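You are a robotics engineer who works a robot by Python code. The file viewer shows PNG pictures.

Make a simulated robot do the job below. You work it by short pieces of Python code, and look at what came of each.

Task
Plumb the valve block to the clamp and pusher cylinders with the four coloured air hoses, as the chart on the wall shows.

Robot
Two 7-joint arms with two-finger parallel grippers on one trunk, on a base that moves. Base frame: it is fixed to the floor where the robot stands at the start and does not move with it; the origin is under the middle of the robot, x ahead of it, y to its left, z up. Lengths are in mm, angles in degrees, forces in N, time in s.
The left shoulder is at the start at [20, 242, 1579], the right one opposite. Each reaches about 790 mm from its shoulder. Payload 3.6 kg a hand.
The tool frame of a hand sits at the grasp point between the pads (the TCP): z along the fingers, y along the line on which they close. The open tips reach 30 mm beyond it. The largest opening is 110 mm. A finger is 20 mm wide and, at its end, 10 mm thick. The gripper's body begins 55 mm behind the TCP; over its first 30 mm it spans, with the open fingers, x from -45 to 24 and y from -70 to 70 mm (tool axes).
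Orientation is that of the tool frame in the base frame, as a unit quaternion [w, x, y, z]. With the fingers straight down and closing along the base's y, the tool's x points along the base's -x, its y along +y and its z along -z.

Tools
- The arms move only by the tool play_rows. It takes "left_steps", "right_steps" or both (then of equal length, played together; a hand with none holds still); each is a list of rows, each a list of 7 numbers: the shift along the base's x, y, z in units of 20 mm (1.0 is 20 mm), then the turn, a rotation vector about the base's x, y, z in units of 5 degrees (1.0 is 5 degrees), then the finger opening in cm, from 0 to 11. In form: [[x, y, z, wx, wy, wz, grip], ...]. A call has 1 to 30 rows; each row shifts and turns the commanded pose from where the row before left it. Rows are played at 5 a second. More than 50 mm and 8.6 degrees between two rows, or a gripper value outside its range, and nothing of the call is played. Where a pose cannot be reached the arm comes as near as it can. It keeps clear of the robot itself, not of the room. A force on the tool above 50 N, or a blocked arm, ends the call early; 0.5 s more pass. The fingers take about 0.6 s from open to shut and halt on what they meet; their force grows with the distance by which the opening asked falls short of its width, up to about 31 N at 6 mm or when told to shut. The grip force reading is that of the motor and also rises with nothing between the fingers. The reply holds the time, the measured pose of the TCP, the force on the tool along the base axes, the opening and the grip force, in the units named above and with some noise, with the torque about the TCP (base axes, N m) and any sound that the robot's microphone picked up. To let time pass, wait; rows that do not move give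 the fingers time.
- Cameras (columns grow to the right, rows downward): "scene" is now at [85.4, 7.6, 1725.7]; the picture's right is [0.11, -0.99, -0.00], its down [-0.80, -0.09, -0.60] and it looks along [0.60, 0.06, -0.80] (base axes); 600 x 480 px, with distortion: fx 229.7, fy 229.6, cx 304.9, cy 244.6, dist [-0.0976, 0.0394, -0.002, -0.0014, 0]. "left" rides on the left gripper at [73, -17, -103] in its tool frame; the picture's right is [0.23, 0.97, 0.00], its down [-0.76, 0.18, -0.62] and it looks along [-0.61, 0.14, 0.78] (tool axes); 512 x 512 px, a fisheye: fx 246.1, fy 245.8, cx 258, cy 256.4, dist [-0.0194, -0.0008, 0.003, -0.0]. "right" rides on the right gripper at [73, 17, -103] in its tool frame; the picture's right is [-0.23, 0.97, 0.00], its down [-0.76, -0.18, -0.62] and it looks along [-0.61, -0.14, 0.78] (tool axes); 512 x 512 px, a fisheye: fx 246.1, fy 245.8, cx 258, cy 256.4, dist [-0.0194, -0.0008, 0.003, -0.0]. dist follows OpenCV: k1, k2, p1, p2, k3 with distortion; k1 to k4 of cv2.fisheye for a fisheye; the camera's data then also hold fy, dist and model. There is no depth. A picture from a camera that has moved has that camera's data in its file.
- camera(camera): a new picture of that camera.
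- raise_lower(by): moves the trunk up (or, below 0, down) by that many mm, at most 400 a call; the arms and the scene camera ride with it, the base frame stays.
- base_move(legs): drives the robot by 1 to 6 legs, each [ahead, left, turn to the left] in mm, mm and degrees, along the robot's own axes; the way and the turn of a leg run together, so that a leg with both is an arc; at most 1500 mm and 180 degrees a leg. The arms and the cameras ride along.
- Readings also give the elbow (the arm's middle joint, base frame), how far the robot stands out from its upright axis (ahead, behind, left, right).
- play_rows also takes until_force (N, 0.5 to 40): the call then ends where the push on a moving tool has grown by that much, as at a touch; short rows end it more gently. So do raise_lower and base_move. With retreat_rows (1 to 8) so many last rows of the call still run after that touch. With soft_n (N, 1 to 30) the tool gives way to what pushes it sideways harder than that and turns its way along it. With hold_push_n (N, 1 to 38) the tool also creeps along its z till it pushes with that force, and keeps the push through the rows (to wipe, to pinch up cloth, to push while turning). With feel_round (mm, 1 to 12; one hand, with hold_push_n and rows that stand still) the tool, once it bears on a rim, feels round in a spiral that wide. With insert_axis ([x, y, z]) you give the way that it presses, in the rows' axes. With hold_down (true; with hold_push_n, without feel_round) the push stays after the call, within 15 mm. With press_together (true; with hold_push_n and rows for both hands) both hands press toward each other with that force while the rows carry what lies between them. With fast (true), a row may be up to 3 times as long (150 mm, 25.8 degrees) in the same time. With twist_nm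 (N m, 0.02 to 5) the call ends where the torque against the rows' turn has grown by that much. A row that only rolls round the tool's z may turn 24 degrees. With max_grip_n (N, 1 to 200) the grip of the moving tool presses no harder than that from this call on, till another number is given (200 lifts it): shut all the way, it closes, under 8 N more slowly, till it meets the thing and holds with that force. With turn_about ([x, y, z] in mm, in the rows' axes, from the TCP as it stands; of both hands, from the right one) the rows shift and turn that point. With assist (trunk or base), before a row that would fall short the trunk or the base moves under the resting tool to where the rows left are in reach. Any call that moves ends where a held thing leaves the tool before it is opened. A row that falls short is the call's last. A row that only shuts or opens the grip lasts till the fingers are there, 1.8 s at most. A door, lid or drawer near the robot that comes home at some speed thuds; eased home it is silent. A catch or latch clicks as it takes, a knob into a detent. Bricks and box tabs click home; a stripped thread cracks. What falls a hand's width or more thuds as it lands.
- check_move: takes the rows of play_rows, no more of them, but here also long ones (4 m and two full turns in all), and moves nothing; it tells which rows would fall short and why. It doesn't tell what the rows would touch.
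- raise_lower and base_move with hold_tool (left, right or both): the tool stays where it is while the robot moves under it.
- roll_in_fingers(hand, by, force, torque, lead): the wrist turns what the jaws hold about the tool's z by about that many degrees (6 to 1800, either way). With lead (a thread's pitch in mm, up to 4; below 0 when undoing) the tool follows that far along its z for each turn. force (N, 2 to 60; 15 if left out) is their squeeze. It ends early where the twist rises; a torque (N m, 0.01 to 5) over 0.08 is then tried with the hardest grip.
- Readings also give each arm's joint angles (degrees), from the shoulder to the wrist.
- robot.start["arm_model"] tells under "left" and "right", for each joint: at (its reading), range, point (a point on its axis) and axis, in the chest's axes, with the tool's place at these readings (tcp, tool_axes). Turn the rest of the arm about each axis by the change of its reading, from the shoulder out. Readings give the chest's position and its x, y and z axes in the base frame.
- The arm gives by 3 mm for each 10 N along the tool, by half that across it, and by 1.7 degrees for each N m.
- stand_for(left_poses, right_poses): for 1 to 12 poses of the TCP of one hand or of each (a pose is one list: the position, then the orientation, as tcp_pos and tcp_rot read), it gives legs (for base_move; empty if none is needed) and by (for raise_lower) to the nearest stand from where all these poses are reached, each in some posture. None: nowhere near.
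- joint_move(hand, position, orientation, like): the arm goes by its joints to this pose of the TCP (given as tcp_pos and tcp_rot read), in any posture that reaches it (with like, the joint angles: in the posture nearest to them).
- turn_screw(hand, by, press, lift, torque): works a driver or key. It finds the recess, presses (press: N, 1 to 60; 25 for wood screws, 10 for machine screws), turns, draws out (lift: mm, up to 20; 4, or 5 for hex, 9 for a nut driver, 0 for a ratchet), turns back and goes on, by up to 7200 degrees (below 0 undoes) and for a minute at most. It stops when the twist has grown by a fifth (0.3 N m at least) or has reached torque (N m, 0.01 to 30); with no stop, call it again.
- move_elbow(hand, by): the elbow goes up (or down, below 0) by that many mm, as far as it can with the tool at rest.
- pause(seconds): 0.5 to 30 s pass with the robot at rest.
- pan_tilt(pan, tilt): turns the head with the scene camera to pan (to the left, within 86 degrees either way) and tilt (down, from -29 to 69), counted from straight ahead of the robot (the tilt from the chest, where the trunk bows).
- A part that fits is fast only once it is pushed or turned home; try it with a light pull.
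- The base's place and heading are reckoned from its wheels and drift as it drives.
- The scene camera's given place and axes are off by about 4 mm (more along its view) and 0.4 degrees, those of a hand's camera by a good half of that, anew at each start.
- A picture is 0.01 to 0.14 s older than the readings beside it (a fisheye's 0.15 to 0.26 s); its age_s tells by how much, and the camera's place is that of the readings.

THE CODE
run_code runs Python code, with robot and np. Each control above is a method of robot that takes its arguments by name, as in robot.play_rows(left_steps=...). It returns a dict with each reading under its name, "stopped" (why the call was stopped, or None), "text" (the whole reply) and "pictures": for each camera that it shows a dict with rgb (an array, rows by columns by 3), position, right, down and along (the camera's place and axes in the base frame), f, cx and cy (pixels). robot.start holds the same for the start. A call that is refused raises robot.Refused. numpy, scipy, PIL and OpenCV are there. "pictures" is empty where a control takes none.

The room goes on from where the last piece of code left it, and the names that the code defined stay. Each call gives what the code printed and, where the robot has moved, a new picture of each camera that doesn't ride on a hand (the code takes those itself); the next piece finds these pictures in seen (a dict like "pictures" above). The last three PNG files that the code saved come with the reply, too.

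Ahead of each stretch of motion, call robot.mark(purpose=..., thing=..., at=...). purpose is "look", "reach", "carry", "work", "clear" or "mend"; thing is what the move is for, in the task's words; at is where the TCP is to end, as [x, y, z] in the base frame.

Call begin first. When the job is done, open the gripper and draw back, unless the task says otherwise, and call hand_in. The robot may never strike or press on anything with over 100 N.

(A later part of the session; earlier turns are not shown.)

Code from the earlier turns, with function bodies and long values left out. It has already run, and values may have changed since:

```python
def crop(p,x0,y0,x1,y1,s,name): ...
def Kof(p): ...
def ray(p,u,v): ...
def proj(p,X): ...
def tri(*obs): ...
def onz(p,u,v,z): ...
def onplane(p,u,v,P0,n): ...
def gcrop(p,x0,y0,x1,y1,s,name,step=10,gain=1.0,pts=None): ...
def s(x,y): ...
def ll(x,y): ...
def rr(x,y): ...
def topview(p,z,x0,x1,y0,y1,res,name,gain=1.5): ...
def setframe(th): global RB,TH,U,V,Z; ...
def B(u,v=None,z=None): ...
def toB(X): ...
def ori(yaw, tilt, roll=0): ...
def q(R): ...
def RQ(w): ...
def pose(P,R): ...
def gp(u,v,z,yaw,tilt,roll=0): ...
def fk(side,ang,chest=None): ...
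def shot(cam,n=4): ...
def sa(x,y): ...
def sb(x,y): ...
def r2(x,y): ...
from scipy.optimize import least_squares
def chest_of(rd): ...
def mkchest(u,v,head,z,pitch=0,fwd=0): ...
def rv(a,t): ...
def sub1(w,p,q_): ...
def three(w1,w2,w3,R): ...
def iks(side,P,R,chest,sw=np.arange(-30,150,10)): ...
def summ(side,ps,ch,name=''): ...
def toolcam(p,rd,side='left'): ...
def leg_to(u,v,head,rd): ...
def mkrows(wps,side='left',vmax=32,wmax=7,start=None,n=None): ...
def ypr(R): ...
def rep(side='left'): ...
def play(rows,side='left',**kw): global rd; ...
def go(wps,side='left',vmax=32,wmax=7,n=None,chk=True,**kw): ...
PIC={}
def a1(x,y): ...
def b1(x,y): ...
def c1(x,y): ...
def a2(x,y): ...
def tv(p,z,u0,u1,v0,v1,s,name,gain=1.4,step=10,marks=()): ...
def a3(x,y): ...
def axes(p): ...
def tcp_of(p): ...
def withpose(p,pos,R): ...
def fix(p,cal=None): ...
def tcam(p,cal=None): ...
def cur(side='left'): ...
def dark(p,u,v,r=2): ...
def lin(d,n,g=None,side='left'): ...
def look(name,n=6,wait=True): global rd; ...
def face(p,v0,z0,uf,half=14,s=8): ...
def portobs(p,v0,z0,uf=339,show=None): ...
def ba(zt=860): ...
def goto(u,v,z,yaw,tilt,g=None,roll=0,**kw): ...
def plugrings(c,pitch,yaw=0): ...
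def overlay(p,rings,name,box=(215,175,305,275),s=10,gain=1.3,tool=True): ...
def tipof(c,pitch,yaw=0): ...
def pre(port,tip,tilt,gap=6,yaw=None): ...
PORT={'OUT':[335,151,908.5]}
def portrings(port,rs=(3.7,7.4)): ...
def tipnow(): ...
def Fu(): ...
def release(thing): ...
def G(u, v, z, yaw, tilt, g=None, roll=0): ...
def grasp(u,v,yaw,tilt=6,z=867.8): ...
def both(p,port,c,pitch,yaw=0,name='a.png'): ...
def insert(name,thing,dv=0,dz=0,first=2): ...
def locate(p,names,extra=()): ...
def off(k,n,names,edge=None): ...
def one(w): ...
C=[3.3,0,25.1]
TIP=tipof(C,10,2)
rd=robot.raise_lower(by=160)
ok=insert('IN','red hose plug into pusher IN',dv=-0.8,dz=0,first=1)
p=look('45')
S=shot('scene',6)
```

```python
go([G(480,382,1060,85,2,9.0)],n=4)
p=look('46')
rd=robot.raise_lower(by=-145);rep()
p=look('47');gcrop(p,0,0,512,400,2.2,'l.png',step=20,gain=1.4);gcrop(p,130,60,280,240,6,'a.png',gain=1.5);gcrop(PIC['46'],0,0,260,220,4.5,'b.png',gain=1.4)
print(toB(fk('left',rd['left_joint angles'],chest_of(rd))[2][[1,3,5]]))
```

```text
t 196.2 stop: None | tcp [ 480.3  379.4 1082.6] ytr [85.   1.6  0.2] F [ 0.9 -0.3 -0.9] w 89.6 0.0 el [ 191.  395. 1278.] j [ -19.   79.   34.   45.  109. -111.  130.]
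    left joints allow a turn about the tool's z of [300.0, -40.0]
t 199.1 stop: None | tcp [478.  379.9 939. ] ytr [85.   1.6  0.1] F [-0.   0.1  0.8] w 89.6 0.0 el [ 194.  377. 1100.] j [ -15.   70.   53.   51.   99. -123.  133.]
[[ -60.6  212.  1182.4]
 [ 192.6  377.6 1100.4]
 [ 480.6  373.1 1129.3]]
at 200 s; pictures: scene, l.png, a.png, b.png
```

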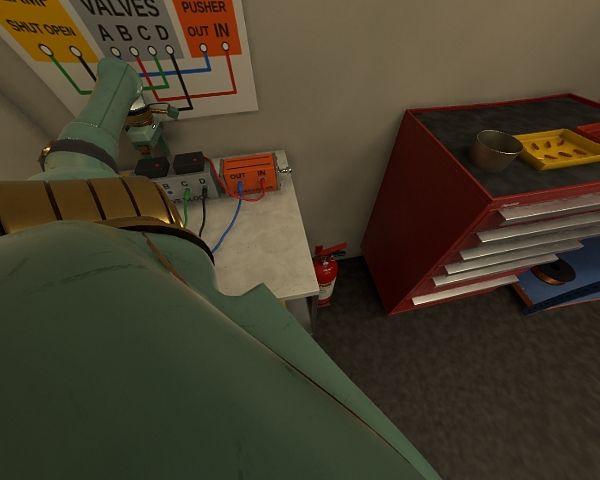

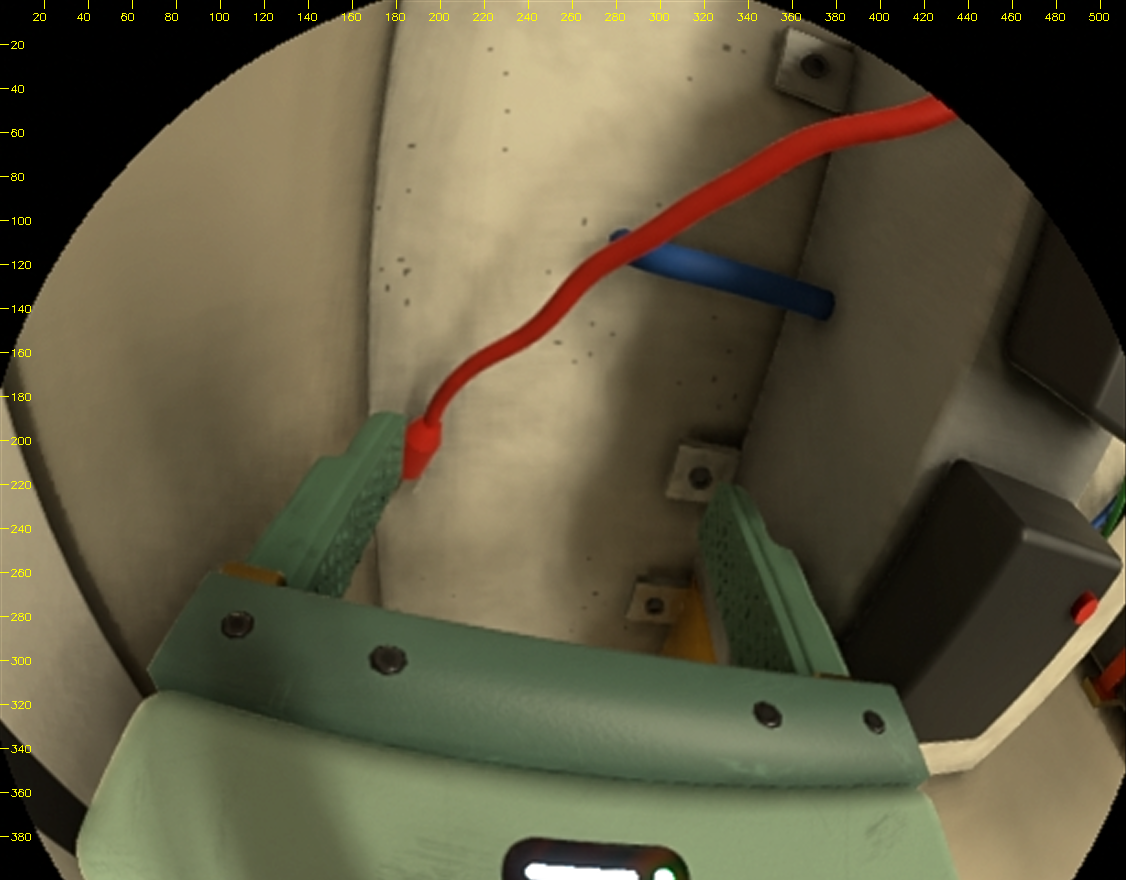

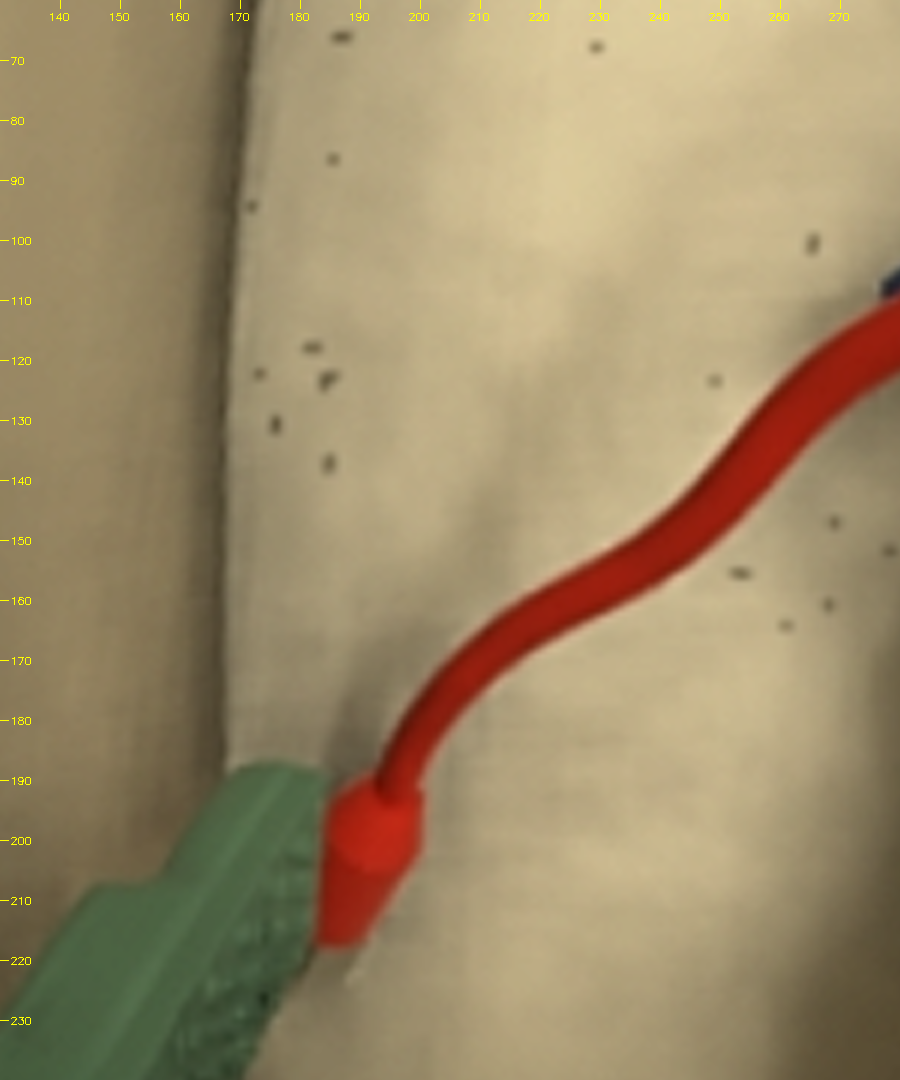

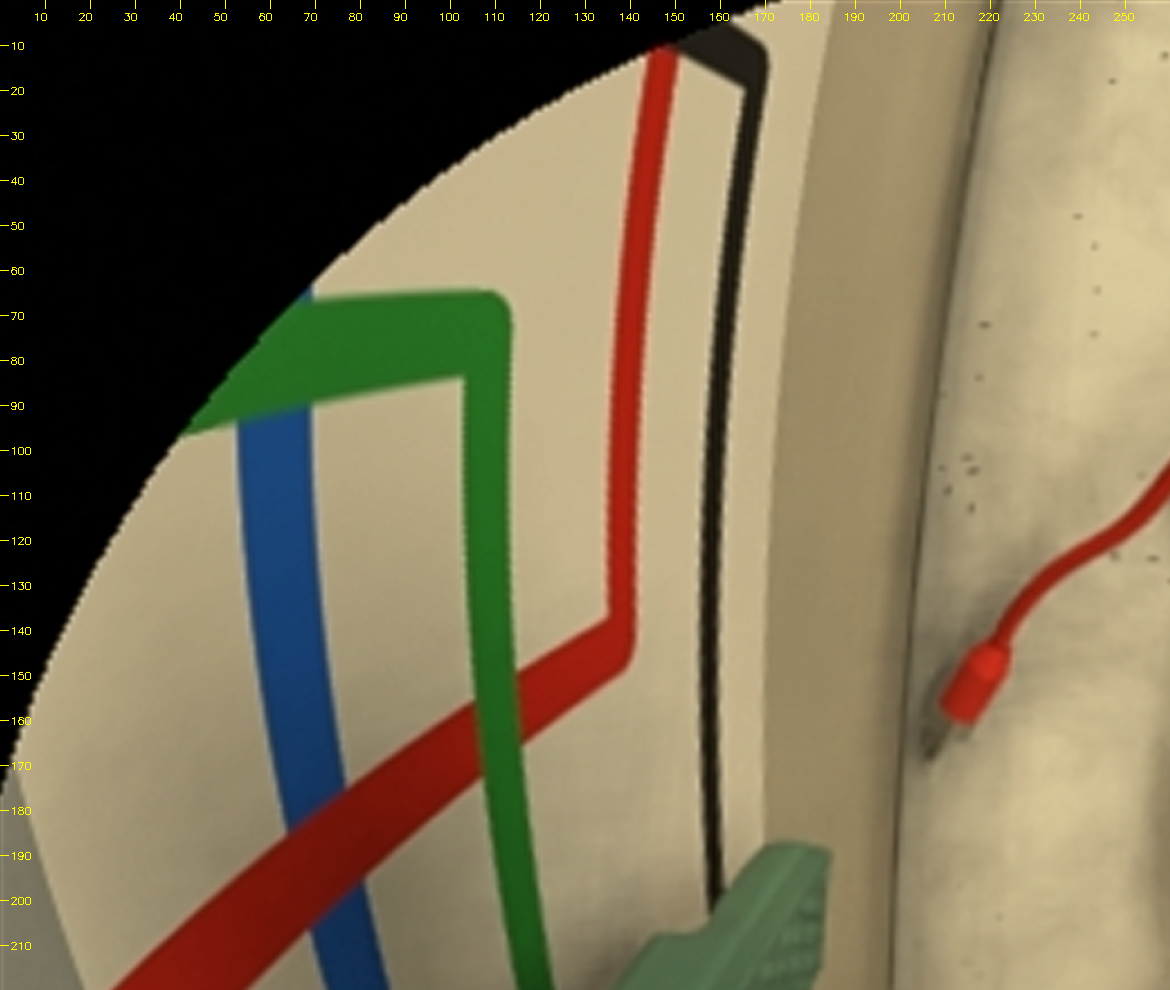

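```python
P45,P46,P47=PIC['45'],PIC['46'],PIC['47']
def q46(x,y): return (P46,x/4.5,y/4.5)
def q47(x,y): return (P47,130+x/6,60+y/6)
for n,ob in [('plug rear',[q46(998,648),q47(396,790),(P45,463/2.2,253/2.2)]),('cone base',[q46(987,668),q47(373,838)]),('spot',[q46(971,508),q47(328,464)]),('chart red',[q46(620,645),(P45,198/2.2,285/2.2)])]:
    X,e=tri(*ob);print(n,toB(X),e)
print('tip',toB(onz(*q46(930,757),863)),toB(onz(P45,446/2.2,311/2.2,863)))
print('edge',toB(onz(*q47(228,700),860)),toB(onz(*q46(902,760),860)))
for uw in (545,550,555,560):
    f=lambda o: toB(onplane(*o,B(uw,380,0),U))[1:]
    print(uw,f(q46(765,700)),f((P47,30/2.2,520/2.2)),f((P45,320/2.2,370/2.2)))
print('lug',toB(onz(P47,667/2.2,497/2.2,864)),toB(onz(P47,678/2.2,446/2.2,864)))
for z in (978,982): print('solenoid',toB(onz(P47,1022/2.2,535/2.2,z)))
```

```text
plug rear [524.3 386.4 870.8] [0.7, 0.6, 0.2]
cone base [526.4 391.7 874.4] [0.6, 0.6]
spot [537.3 346.4 858.9] [0.7, 0.7]
chart red [ 546.9  336.5 1064.2] [0.2, 0.2]
tip [542.6 425.7 863. ] [543.3 424.2 863. ]
edge [551.1 379.5 860. ] [551.9 428.6 860. ]
545 [ 359.6 1014.9] [ 330.  1009.1] [ 385.4 1022. ]
550 [ 364.6 1000.1] [ 332.6 1006.3] [ 388.8 1013.7]
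555 [369.5 985.2] [ 335.1 1003.5] [ 392.2 1005.5]
560 [374.4 970.3] [ 337.7 1000.7] [395.5 997.3]
lug [433.6 409.9 864. ] [435. 387. 864.]
solenoid [394.5 334.  978. ]
solenoid [400.5 331.9 982. ]
at 200 s; pictures: none, as the robot has not moved
```

```python
go([G(487,374,903,89.2,1,8.8),G(487,374,869.5,89.2,1,8.8)],n=8,until_force=4)
assert rd['stopped'] is None
p=look('48',wait=False);gcrop(p,130,100,380,300,4,'b.png',gain=1.5)
robot.mark(purpose='work',thing='red hose, free plug swept off the wall',at=G(480,374,869.5,89.2,1)[0].tolist())
play(lin([-1.5,0,0],1,7.2)+lin([-2,0,0],1,5.6)+lin([-2,0,0],1,4.0)+lin([-1.5,0,0],1,2.6))
p=look('49');gcrop(p,0,0,512,400,2.2,'l.png',step=20,gain=1.4);gcrop(p,190,150,310,300,6,'a.png',gain=1.5)
```

```text
t 202.1 stop: None | tcp [486.5 375.4 891.9] ytr [89.  1. -0.] F [-0.1 -0.   0.4] w 89.6 0.0 el [ 197.  361. 1096.] j [  -7.   71.   38.   42.   97. -110.  128.]
    left joints allow a turn about the tool's z of [300.0, -40.0]
t 203.4 stop: None | tcp [480.4 374.7 893.4] ytr [88.9  1.2 -0.1] F [ 0.3 -0.4 -0.4] w 25.7 0.4 el [ 187.  372. 1090.] j [ -12.   69.   44.   47.   96. -112.  131.]
    left joints allow a turn about the tool's z of [300.0, -40.0]
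at 204 s; pictures: scene, b.png, l.png, a.png
```

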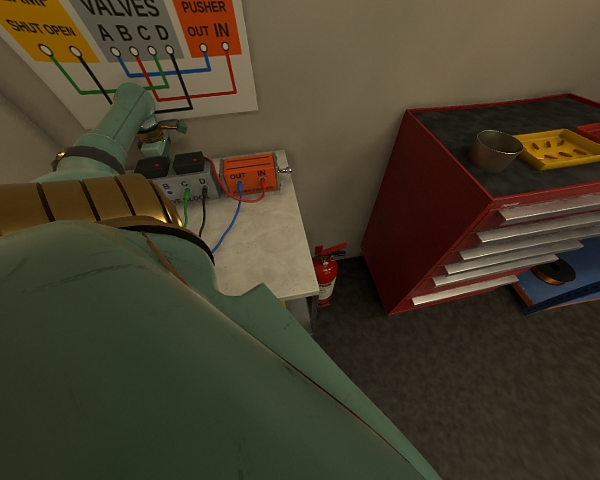

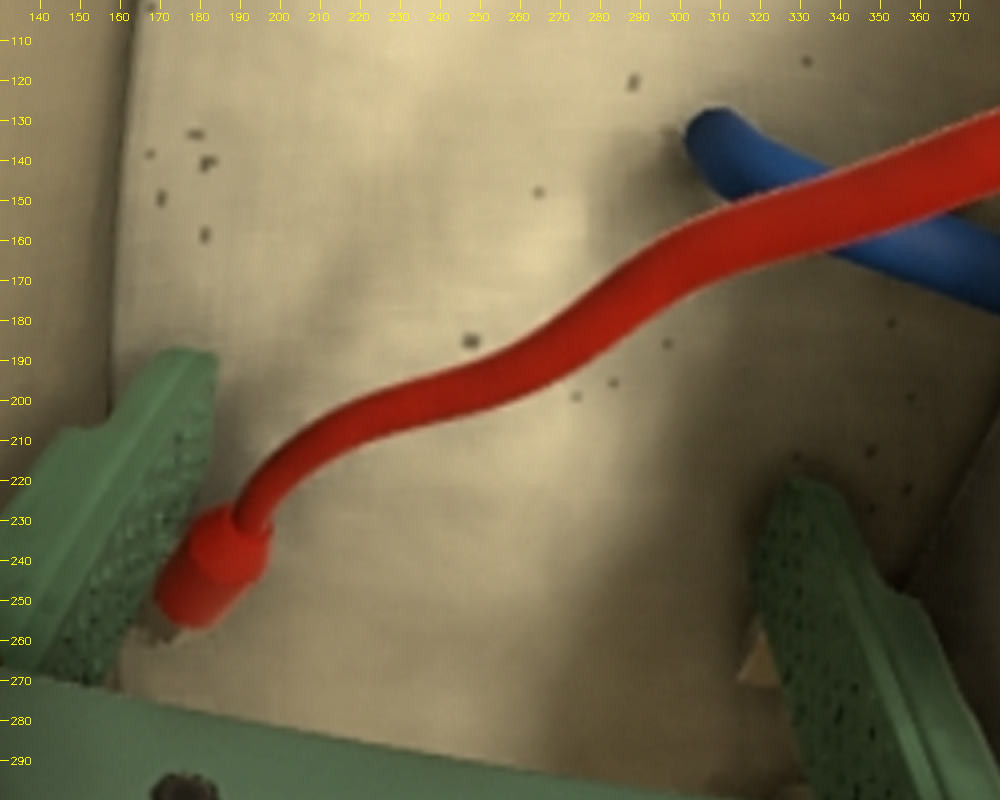

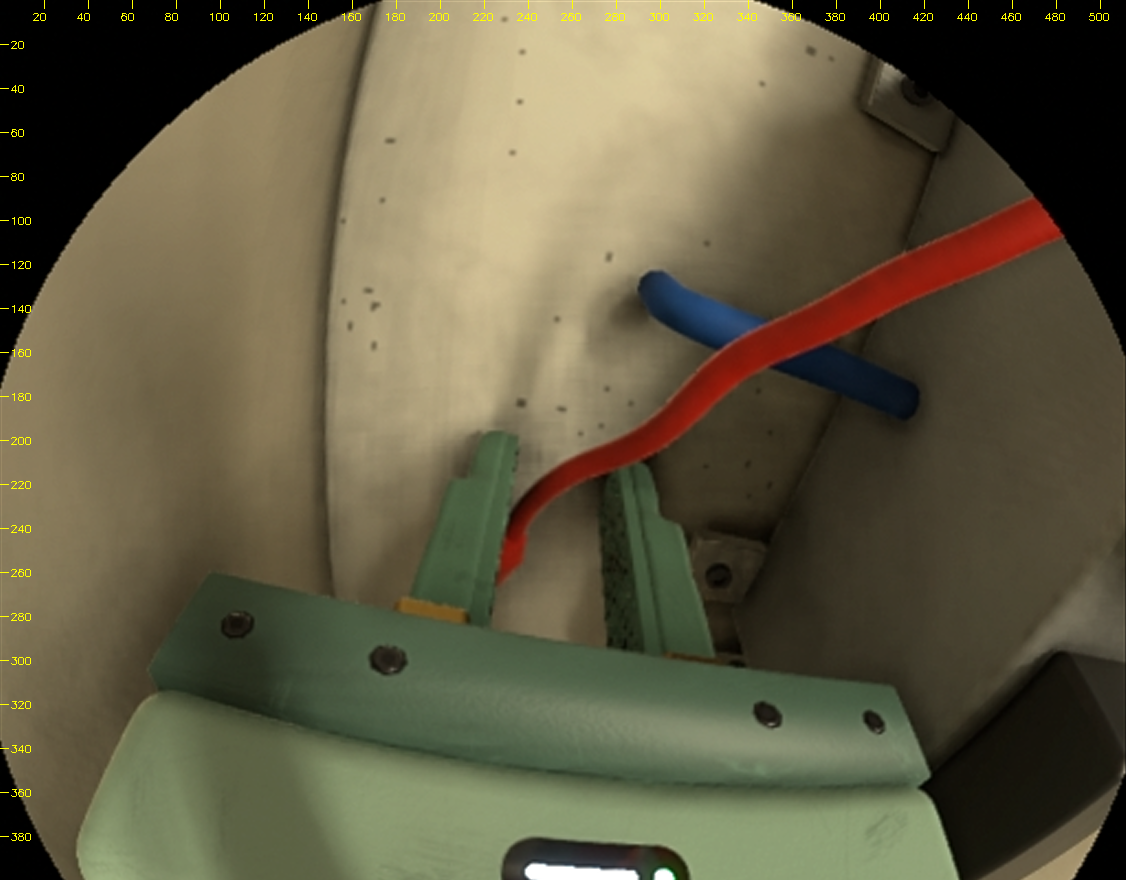

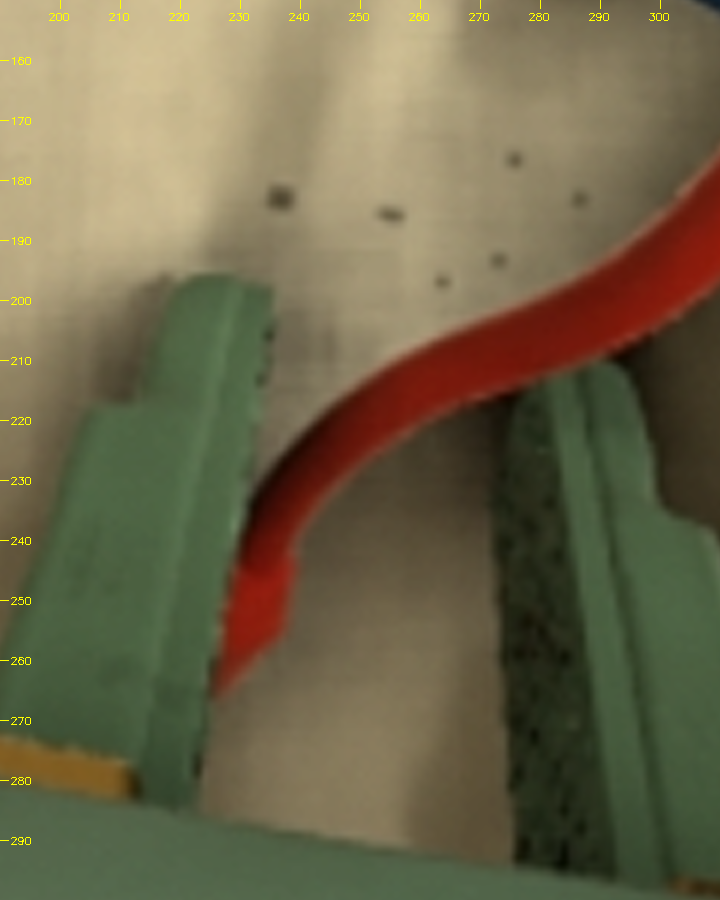

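```python
robot.mark(purpose='reach',thing='red hose, free plug',at=G(484,406,870,80,1)[0].tolist())
go([G(482,382,869.5,87,1,5.0),G(484,404,869.5,83,1,6.4)],n=4)
p=look('50');gcrop(p,0,0,512,400,2.2,'l.png',step=20,gain=1.4);gcrop(p,170,140,290,280,6,'a.png',gain=1.5)
```

```text
t 205.3 stop: None | tcp [483.6 403.4 893.4] ytr [83.2  1.  -0. ] F [0.3 0.4 0.2] w 63.8 0.0 el [ 195.  366. 1096.] j [ -10.   71.   44.   40.   95. -110.  118.]
    left joints allow a turn about the tool's z of [290.0, -50.0]
at 206 s; pictures: scene, l.png, a.png
```

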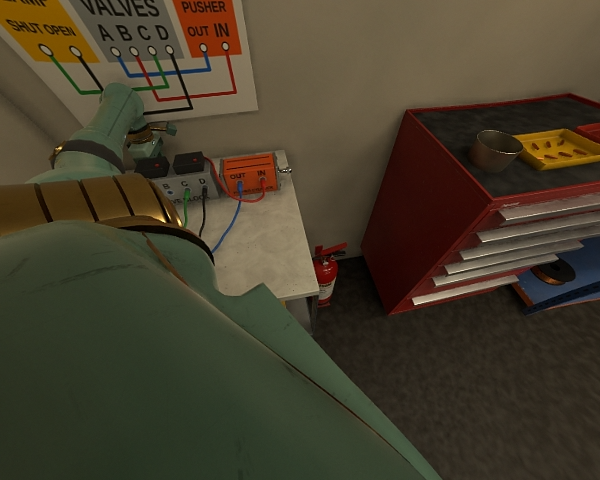

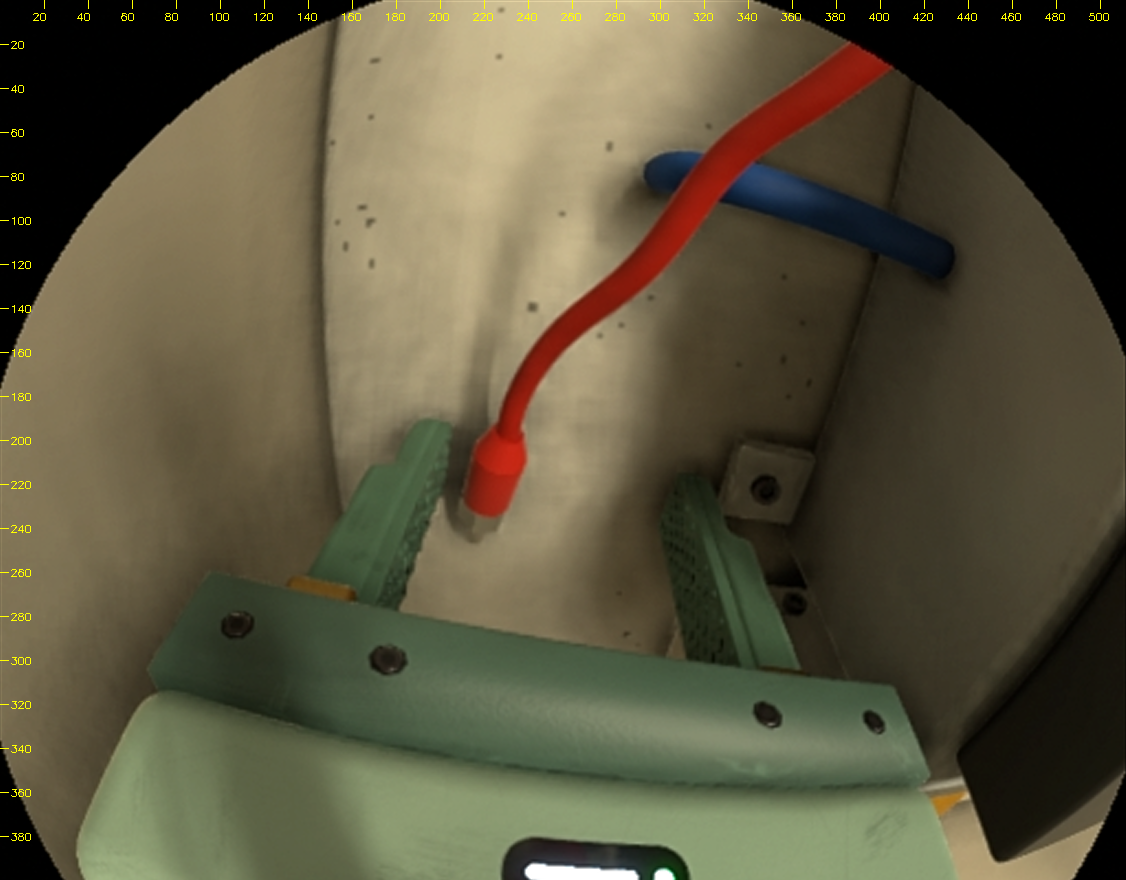

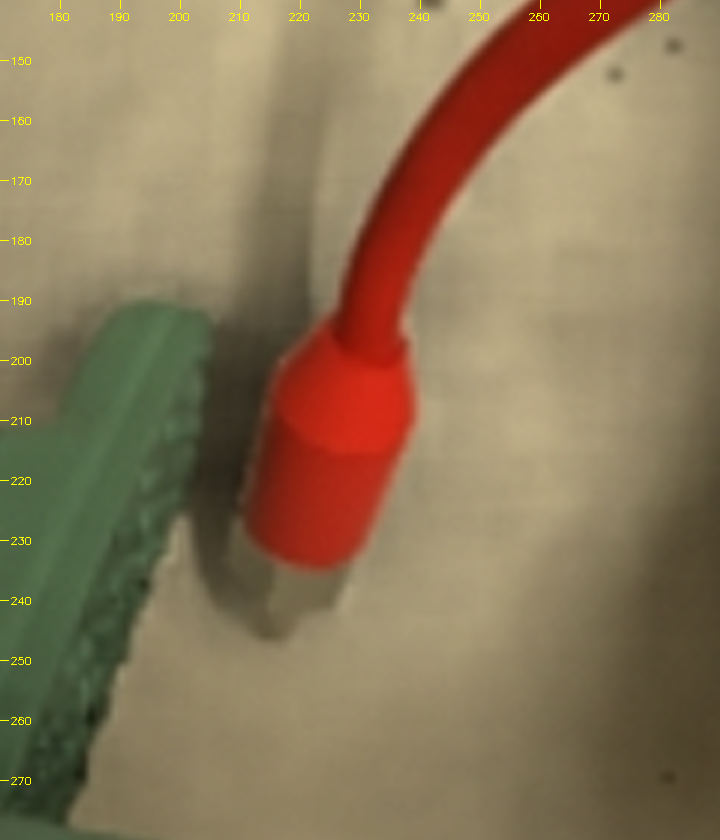

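```python
def ringd(c,ring,uv):
    a=proj(c,ring);b=a[1:]-a[:-1];t=np.clip(((uv-a[:-1])*b).sum(1)/np.maximum((b*b).sum(1),1e-9),0,1);q_=a[:-1]+b*t[:,None];d=np.linalg.norm(q_-uv,axis=1);i=d.argmin()
    m=a.mean(0);return d[i]*np.sign(np.linalg.norm(uv-m)-np.linalg.norm(q_[i]-m))
def fitplug(p,feats,x0,table=True,y0=None):
    c=tcam(p);P,R=tcp_of(p)
    def f(x):
        rg=plugrings(x[:3],x[3],x[4]);r=[ringd(c,rg[k],np.array(uv))/0.3 for k,uv in feats]
        if table: r.append((min((P+R.apply(a))[:,2].min() for a in rg)-860)/1.0)
        if y0 is not None: r.append((x[1]-y0)/0.4)
        return np.array(r)
    o=least_squares(f,x0,diff_step=None,x_scale=1);sd=np.sqrt(np.diag(np.linalg.pinv(o.jac.T@o.jac)))
    print('fit',o.x,'sd',sd,'res',o.fun);return o.x
x=fitplug(PIC['50'],[(2,(222.5,234.7)),(2,(211,226.5)),(1,(229.5,215.8)),(1,(215.3,206.5)),(1,(239.5,208)),(0,(232,201)),(5,(215,246.8)),(5,(219,243.5))],[0,-17,20,15,0])
overlay(PIC['50'],plugrings(x[:3],x[3],x[4]),'a.png',box=(190,175,270,265),gain=1.5)
P,R=cur();print(toB(P+R.apply(x[:3])))
```

```text
fit [ -0.2 -18.1  22.   19.1   2.8] sd [0.6 0.1 0.9 0.4 0.4] res [-3.   2.  -0.8  0.5  1.2  2.2 -2.5 -2.9 -0.9]
[501.6 401.9 871.4]
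at 206 s; pictures: a.png
```

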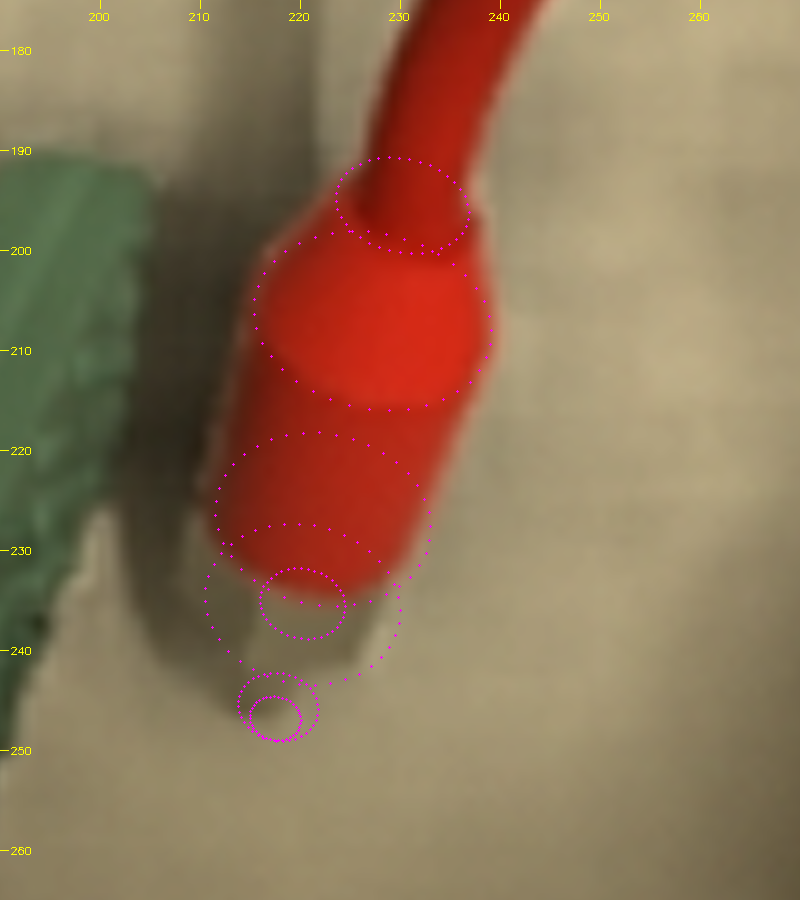

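```python
play(lin([1,0,0],1,4.8)+lin([1,0,0],1,3.2)+lin([0,0,0],1,1.7)+lin([0,0,0],1,0))
p=look('51',n=10);gcrop(p,215,175,295,275,10,'a.png',gain=1.8,step=5);gcrop(p,0,0,512,400,2.2,'l.png',step=20,gain=1.4)
```

```text
t 206.9 stop: None | tcp [485.6 403.2 892.2] ytr [83.2  1.   0. ] F [ 0.3 -0.6 -0.2] w 12.8 31.0 el [ 197.  366. 1101.] j [  -8.   72.   42.   38.   95. -109.  117.]
    left_mean force [0.1, 0.25, -0.31]
    right_mean force [0.48, -0.14, -0.04]
    left joints allow a turn about the tool's z of [280.0, -50.0]
at 207 s; pictures: scene, a.png, l.png
```

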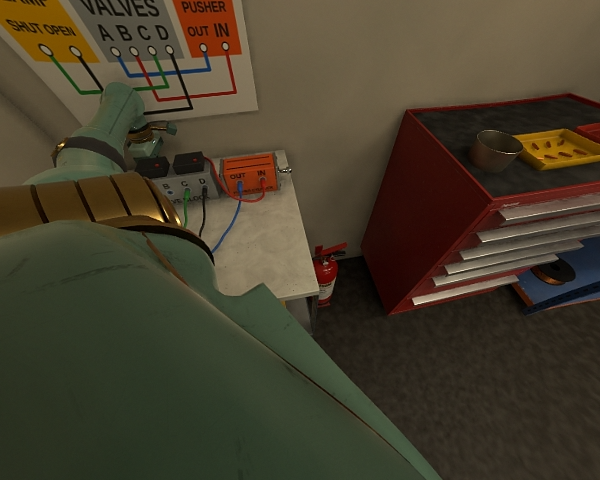

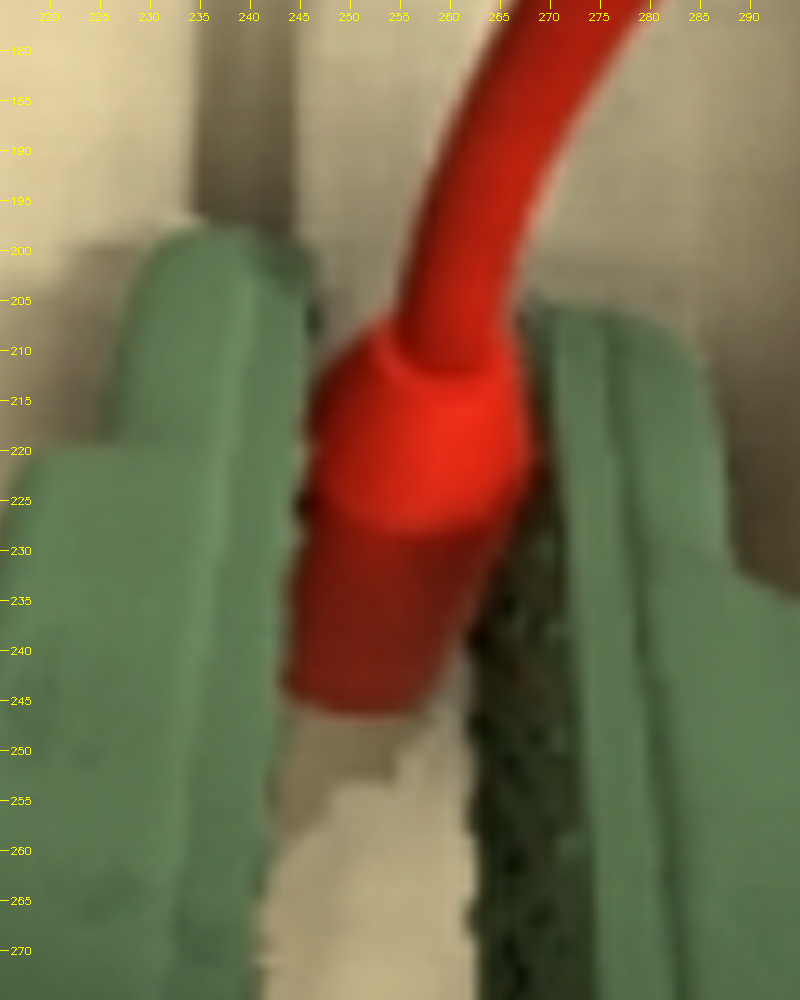

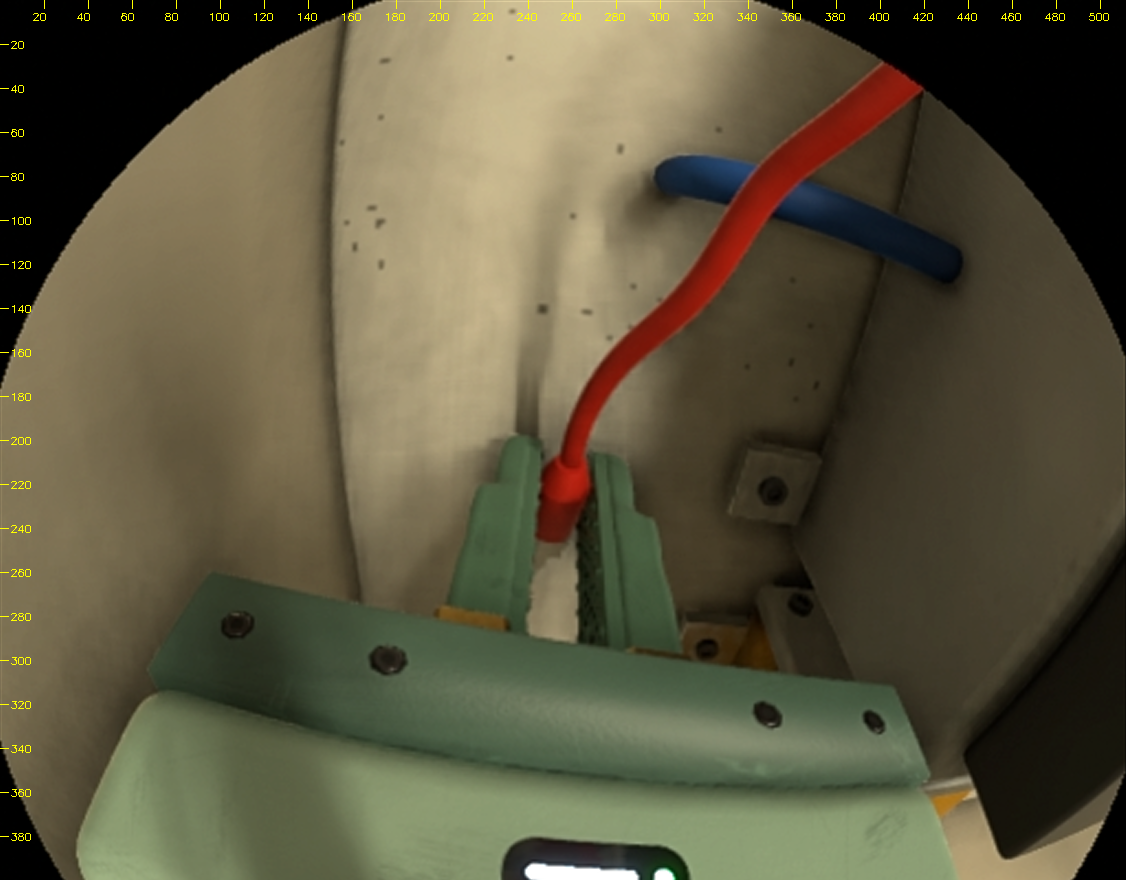

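```python
PROF=[(-18.5,4.0),(-10.3,6.75),(9.0,6.75),(18.5,6.4),(18.6,2.8),(31,2.8),(32.5,1.8)]
def rowfit(p,rows,x0,zc=None):
    c=tcam(p);P,R=tcp_of(p)
    def f(x):
        rg=plugrings([x[0],0,x[1]],x[2],0.5);r=[(max(proj(c,rg[j])[:,1].max() for j in k)-v)/0.4 for k,v in zip([(0,),(1,),(2,),(5,6)],rows)]
        r.append((min((P+R.apply(a))[:,2].min() for a in rg)-860)/0.7 if zc is None else (x[1]-zc)/0.7)
        return np.array(r)
    o=least_squares(f,x0);print(o.x,o.fun);return o.x
rowfit(PIC['42'],[194.8,209,233.5,252.6],[0,25,8],25.1);rowfit(PIC['21'],[198.6,213,238.3,258.5],[0,25,8],24.6);rowfit(PIC['24'],[200.3,215.2,240,259.8],[0,25,8],24.3)
x=rowfit(PIC['51'],[214.3,228.5,246.6,258.2],[-5,19,20])
C=[x[0],0,x[1]];PIT=float(x[2]);TIP=tipof(C,PIT,0.5);print(C,PIT,TIP)
overlay(PIC['51'],plugrings(C,PIT,.5),'a.png',gain=1.8)
ch=(chest_of(rd)[0]+np.array([-17,30,150])@RB.T,chest_of(rd)[1])
for a in [(465,385,1040,78,8),(380,340,1050,50,14),(270,340,1000,12,20),(290,343,908,0,20)]: summ('left',pose(*G(*a)[:2]),ch,str(a))
```

```text
[ 3.5 25.2 10.3] [-0.7  0.6  0.3 -0.2  0.2]
[ 0.4 24.7  6.8] [-0.5  0.5  0.2 -0.1  0.1]
[-0.6 24.3  7. ] [ 0.2 -0.2  0.1 -0.  -0. ]
[-2.5 19.  20.9] [ 1.  -1.1 -0.1  0.1  0.2]
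[np.float64(-2.5177278059272754), 0, np.float64(18.95019433905516)] 20.91405775550174 [-32.9  -0.3  30.6]
l (465, 385, 1040, 78, 8) d=554  | j6-1 sw -30..140 n22 [  12   58   50   57   73 -135  129] el [ 176  356 1189] | j6+1 sw 0..140 n16 [  12   58   50   57  153  135 -151] el [ 176  356 1189]
l (380, 340, 1050, 50, 14) d=434  | j6-1 sw -30..140 n17 [ -10   45   56   99   97 -155  136] el [ 105  402 1135] | j6+1 sw -30..140 n12 [ -18   49   56   99  164  144 -159] el [ 106  428 1160]
l (270, 340, 1000, 12, 20) d=316  | j6-1 sw -30..140 n20 [ -15   14   66  128   75 -137   77] el [ -44  385 1056] | j6+1 sw -30..140 n17 [-15  14  66 128 152 137 154] el [ -44  385 1056]
l (290, 343, 908, 0, 20) d=383  | j6-1 sw -30..140 n21 [ -14    9   63  112   56 -107   41] el [ -64  369 1046] | j6+1 sw -30..140 n16 [ -7   6  68 112 162 111 143] el [ -62  331 1032]
at 207 s; pictures: a.png
```

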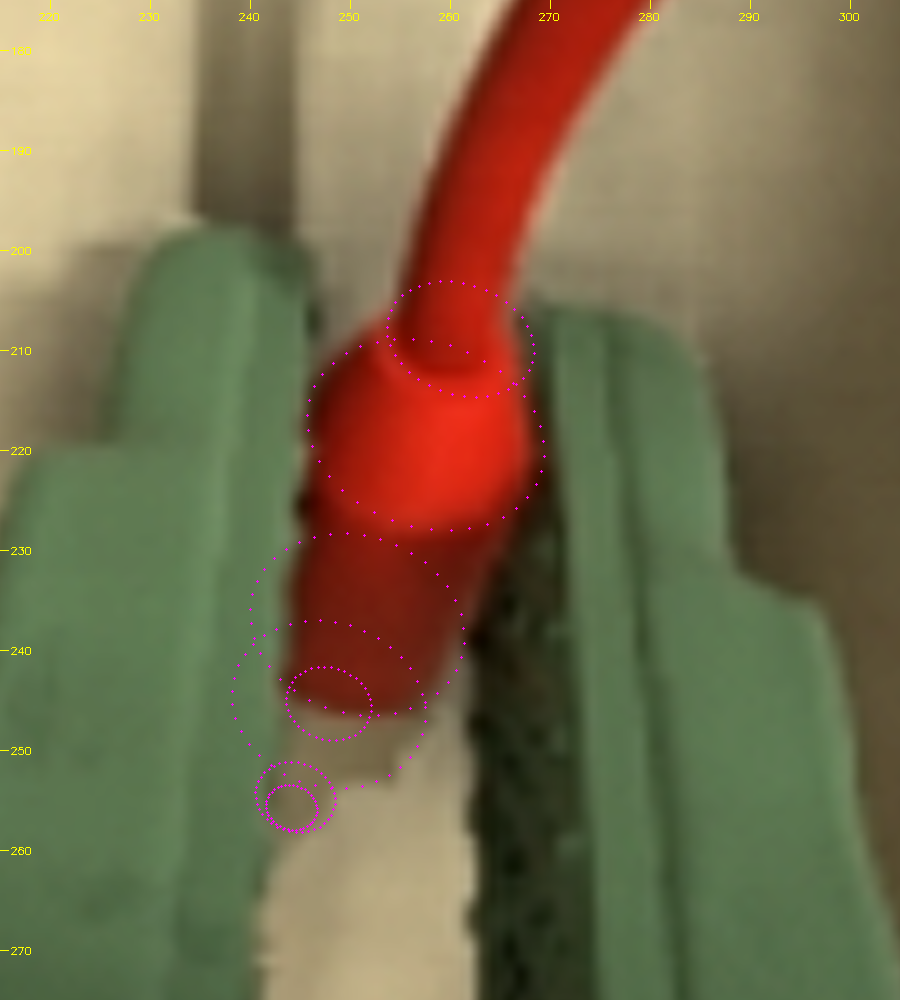

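```python
PIT=20.4;C=[-2.7,0,19.5];TIP=tipof(C,PIT,0.5);print(TIP)
robot.mark(purpose='carry',thing='red hose to valve B',at=pre(PORT['B'],TIP,PIT)[0].tolist())
go([G(484,401,882,83,1),G(476,392,897,83,1)],n=3)
rd=robot.raise_lower(by=165);rep()
assert rd['stopped'] is None and rd['left_grip_width']>12
go([G(400,360,1075,62,6),G(290,345,1040,28,14)],vmax=24)
p=look('52');gcrop(p,0,0,512,400,2.2,'l.png',step=20,gain=1.3,pts=[B(a) for a in PORT.values()]);overlay(p,plugrings(C,PIT,.5),'b.png')
S=shot('scene',6);gcrop(S,150,100,340,320,4.5,'a.png',gain=1.7)
```

```text
[-33.2  -0.3  30.8]
t 208.5 stop: None | tcp [475.7 392.1 920.3] ytr [83.3  1.   0.2] F [-0.4  1.  -0.2] w 12.8 31.1 el [ 187.  382. 1090.] j [ -16.   69.   54.   49.   98. -119.  127.]
    left joints allow a turn about the tool's z of [300.0, -40.0]
t 211.1 stop: None | tcp [ 475.9  391.1 1085.3] ytr [83.2  0.8 -0.2] F [ 0.1 -0.2  0. ] w 12.8 30.9 el [ 188.  384. 1260.] j [  -4.   71.   39.   44.   93. -118.  127.]
t 213.4 stop: None | tcp [ 285.2  342.  1065.6] ytr [28.  14.2  0.3] F [ 0.5  0.  -0.5] w 12.8 31.1 el [  16.  473. 1158.] j [ -38.   35.   62.  121.   94. -136.  113.]
    left joints allow a turn about the tool's z of [290.0, -60.0]
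at 214 s; pictures: scene, l.png, b.png, a.png
```

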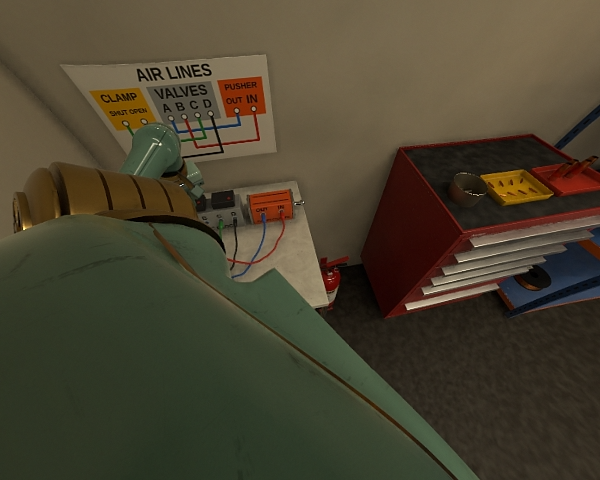

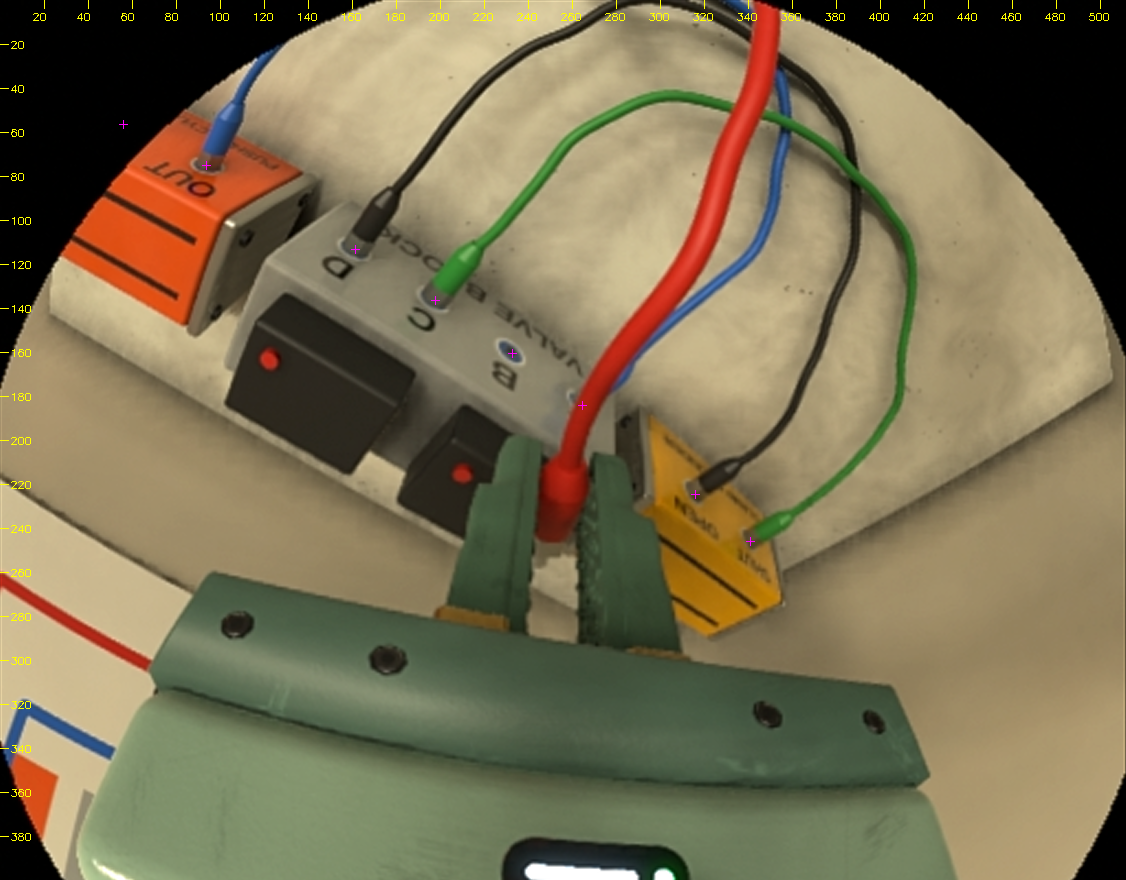

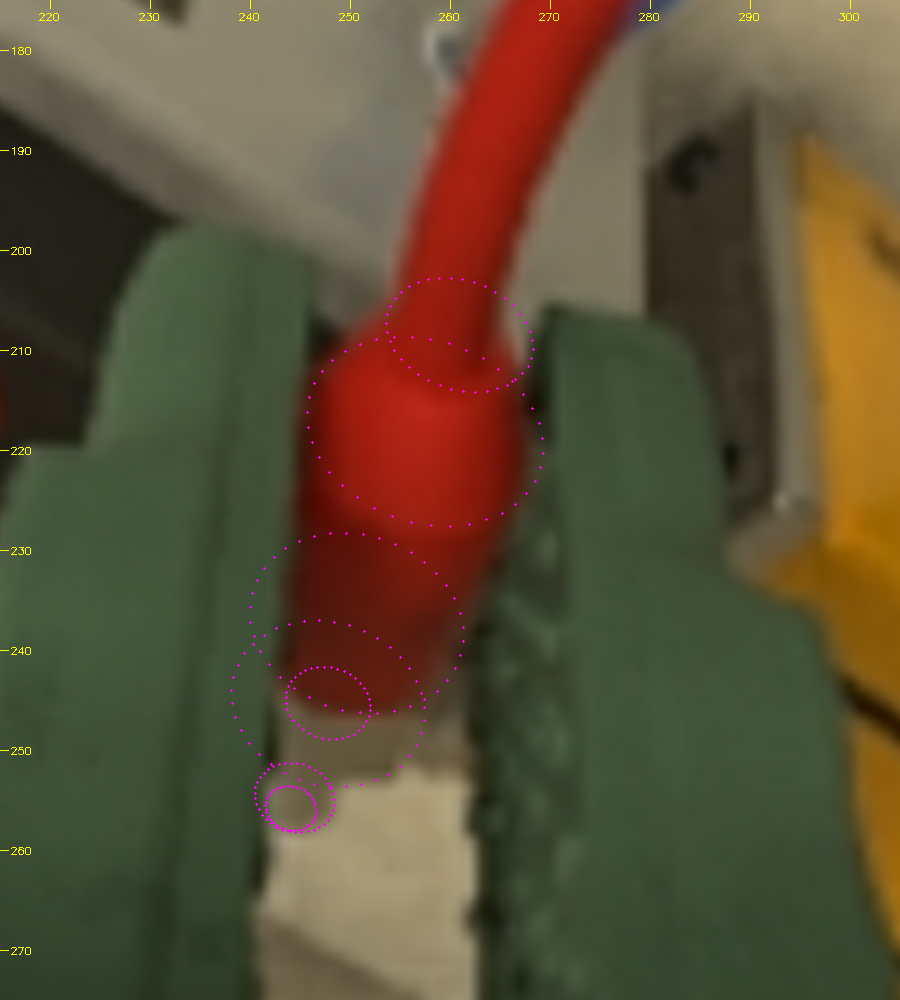

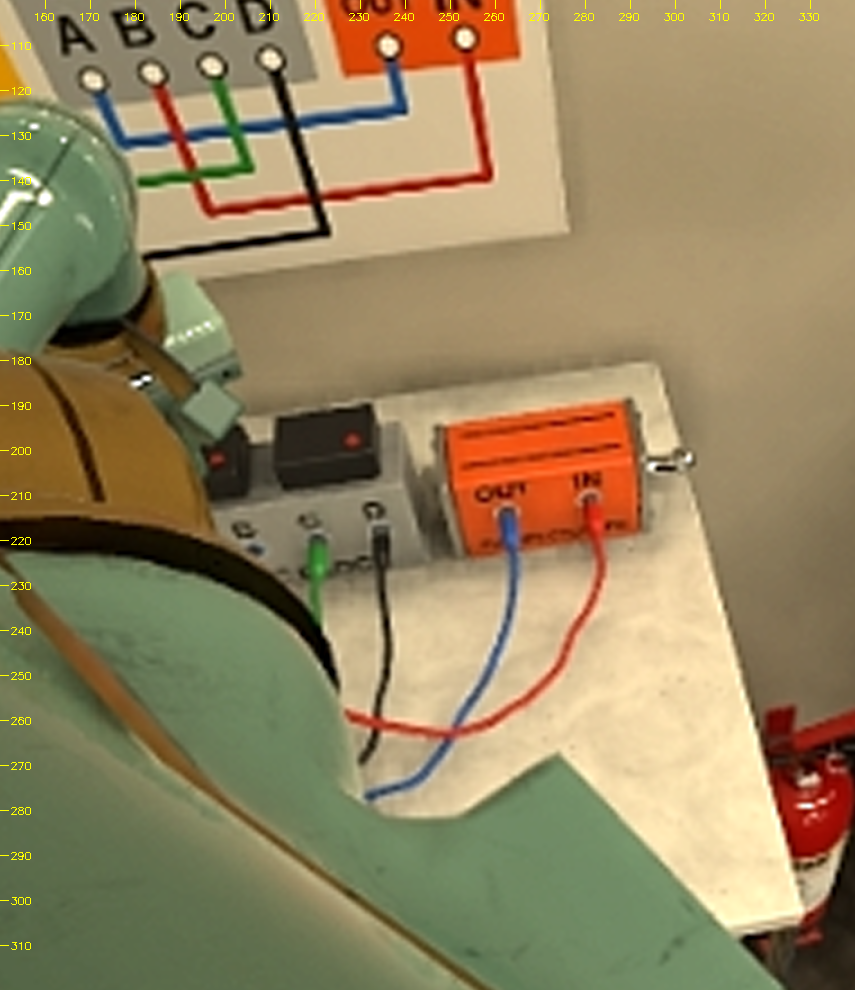

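```python
print(portobs(PIC['52'],PORT['B'][1],908,uf=PORT['B'][0])[1])
PORT['B']=[338.7,342.2,908.]
go([G(284,343,960,6,19),G(288,342.5,915,-0.5,PIT),pre([338.7,342.2,909],TIP,PIT,7)],vmax=22)
p=look('53',n=10);gcrop(p,0,0,512,400,2.2,'l.png',step=20,gain=1.3,pts=[B(a) for a in PORT.values()]);both(p,PORT['B'],C,PIT,.5)
```

```text
(np.float64(341.8), np.float64(907.8), np.float64(6.7))
t 215.8 stop: None | tcp [288.2 343.7 926.1] ytr [-1.  20.4 -0.2] F [-0.2  0.5 -0.1] w 12.8 30.5 el [ -52.  429. 1095.] j [-31.  17.  53. 108.  57. -92.  47.]
    left joints allow a turn about the tool's z of [250.0, -360.0]
tip [329.8 342.8 909.1] port [338.7, 342.2, 908.0]
at 216 s; pictures: scene, l.png, a.png
```

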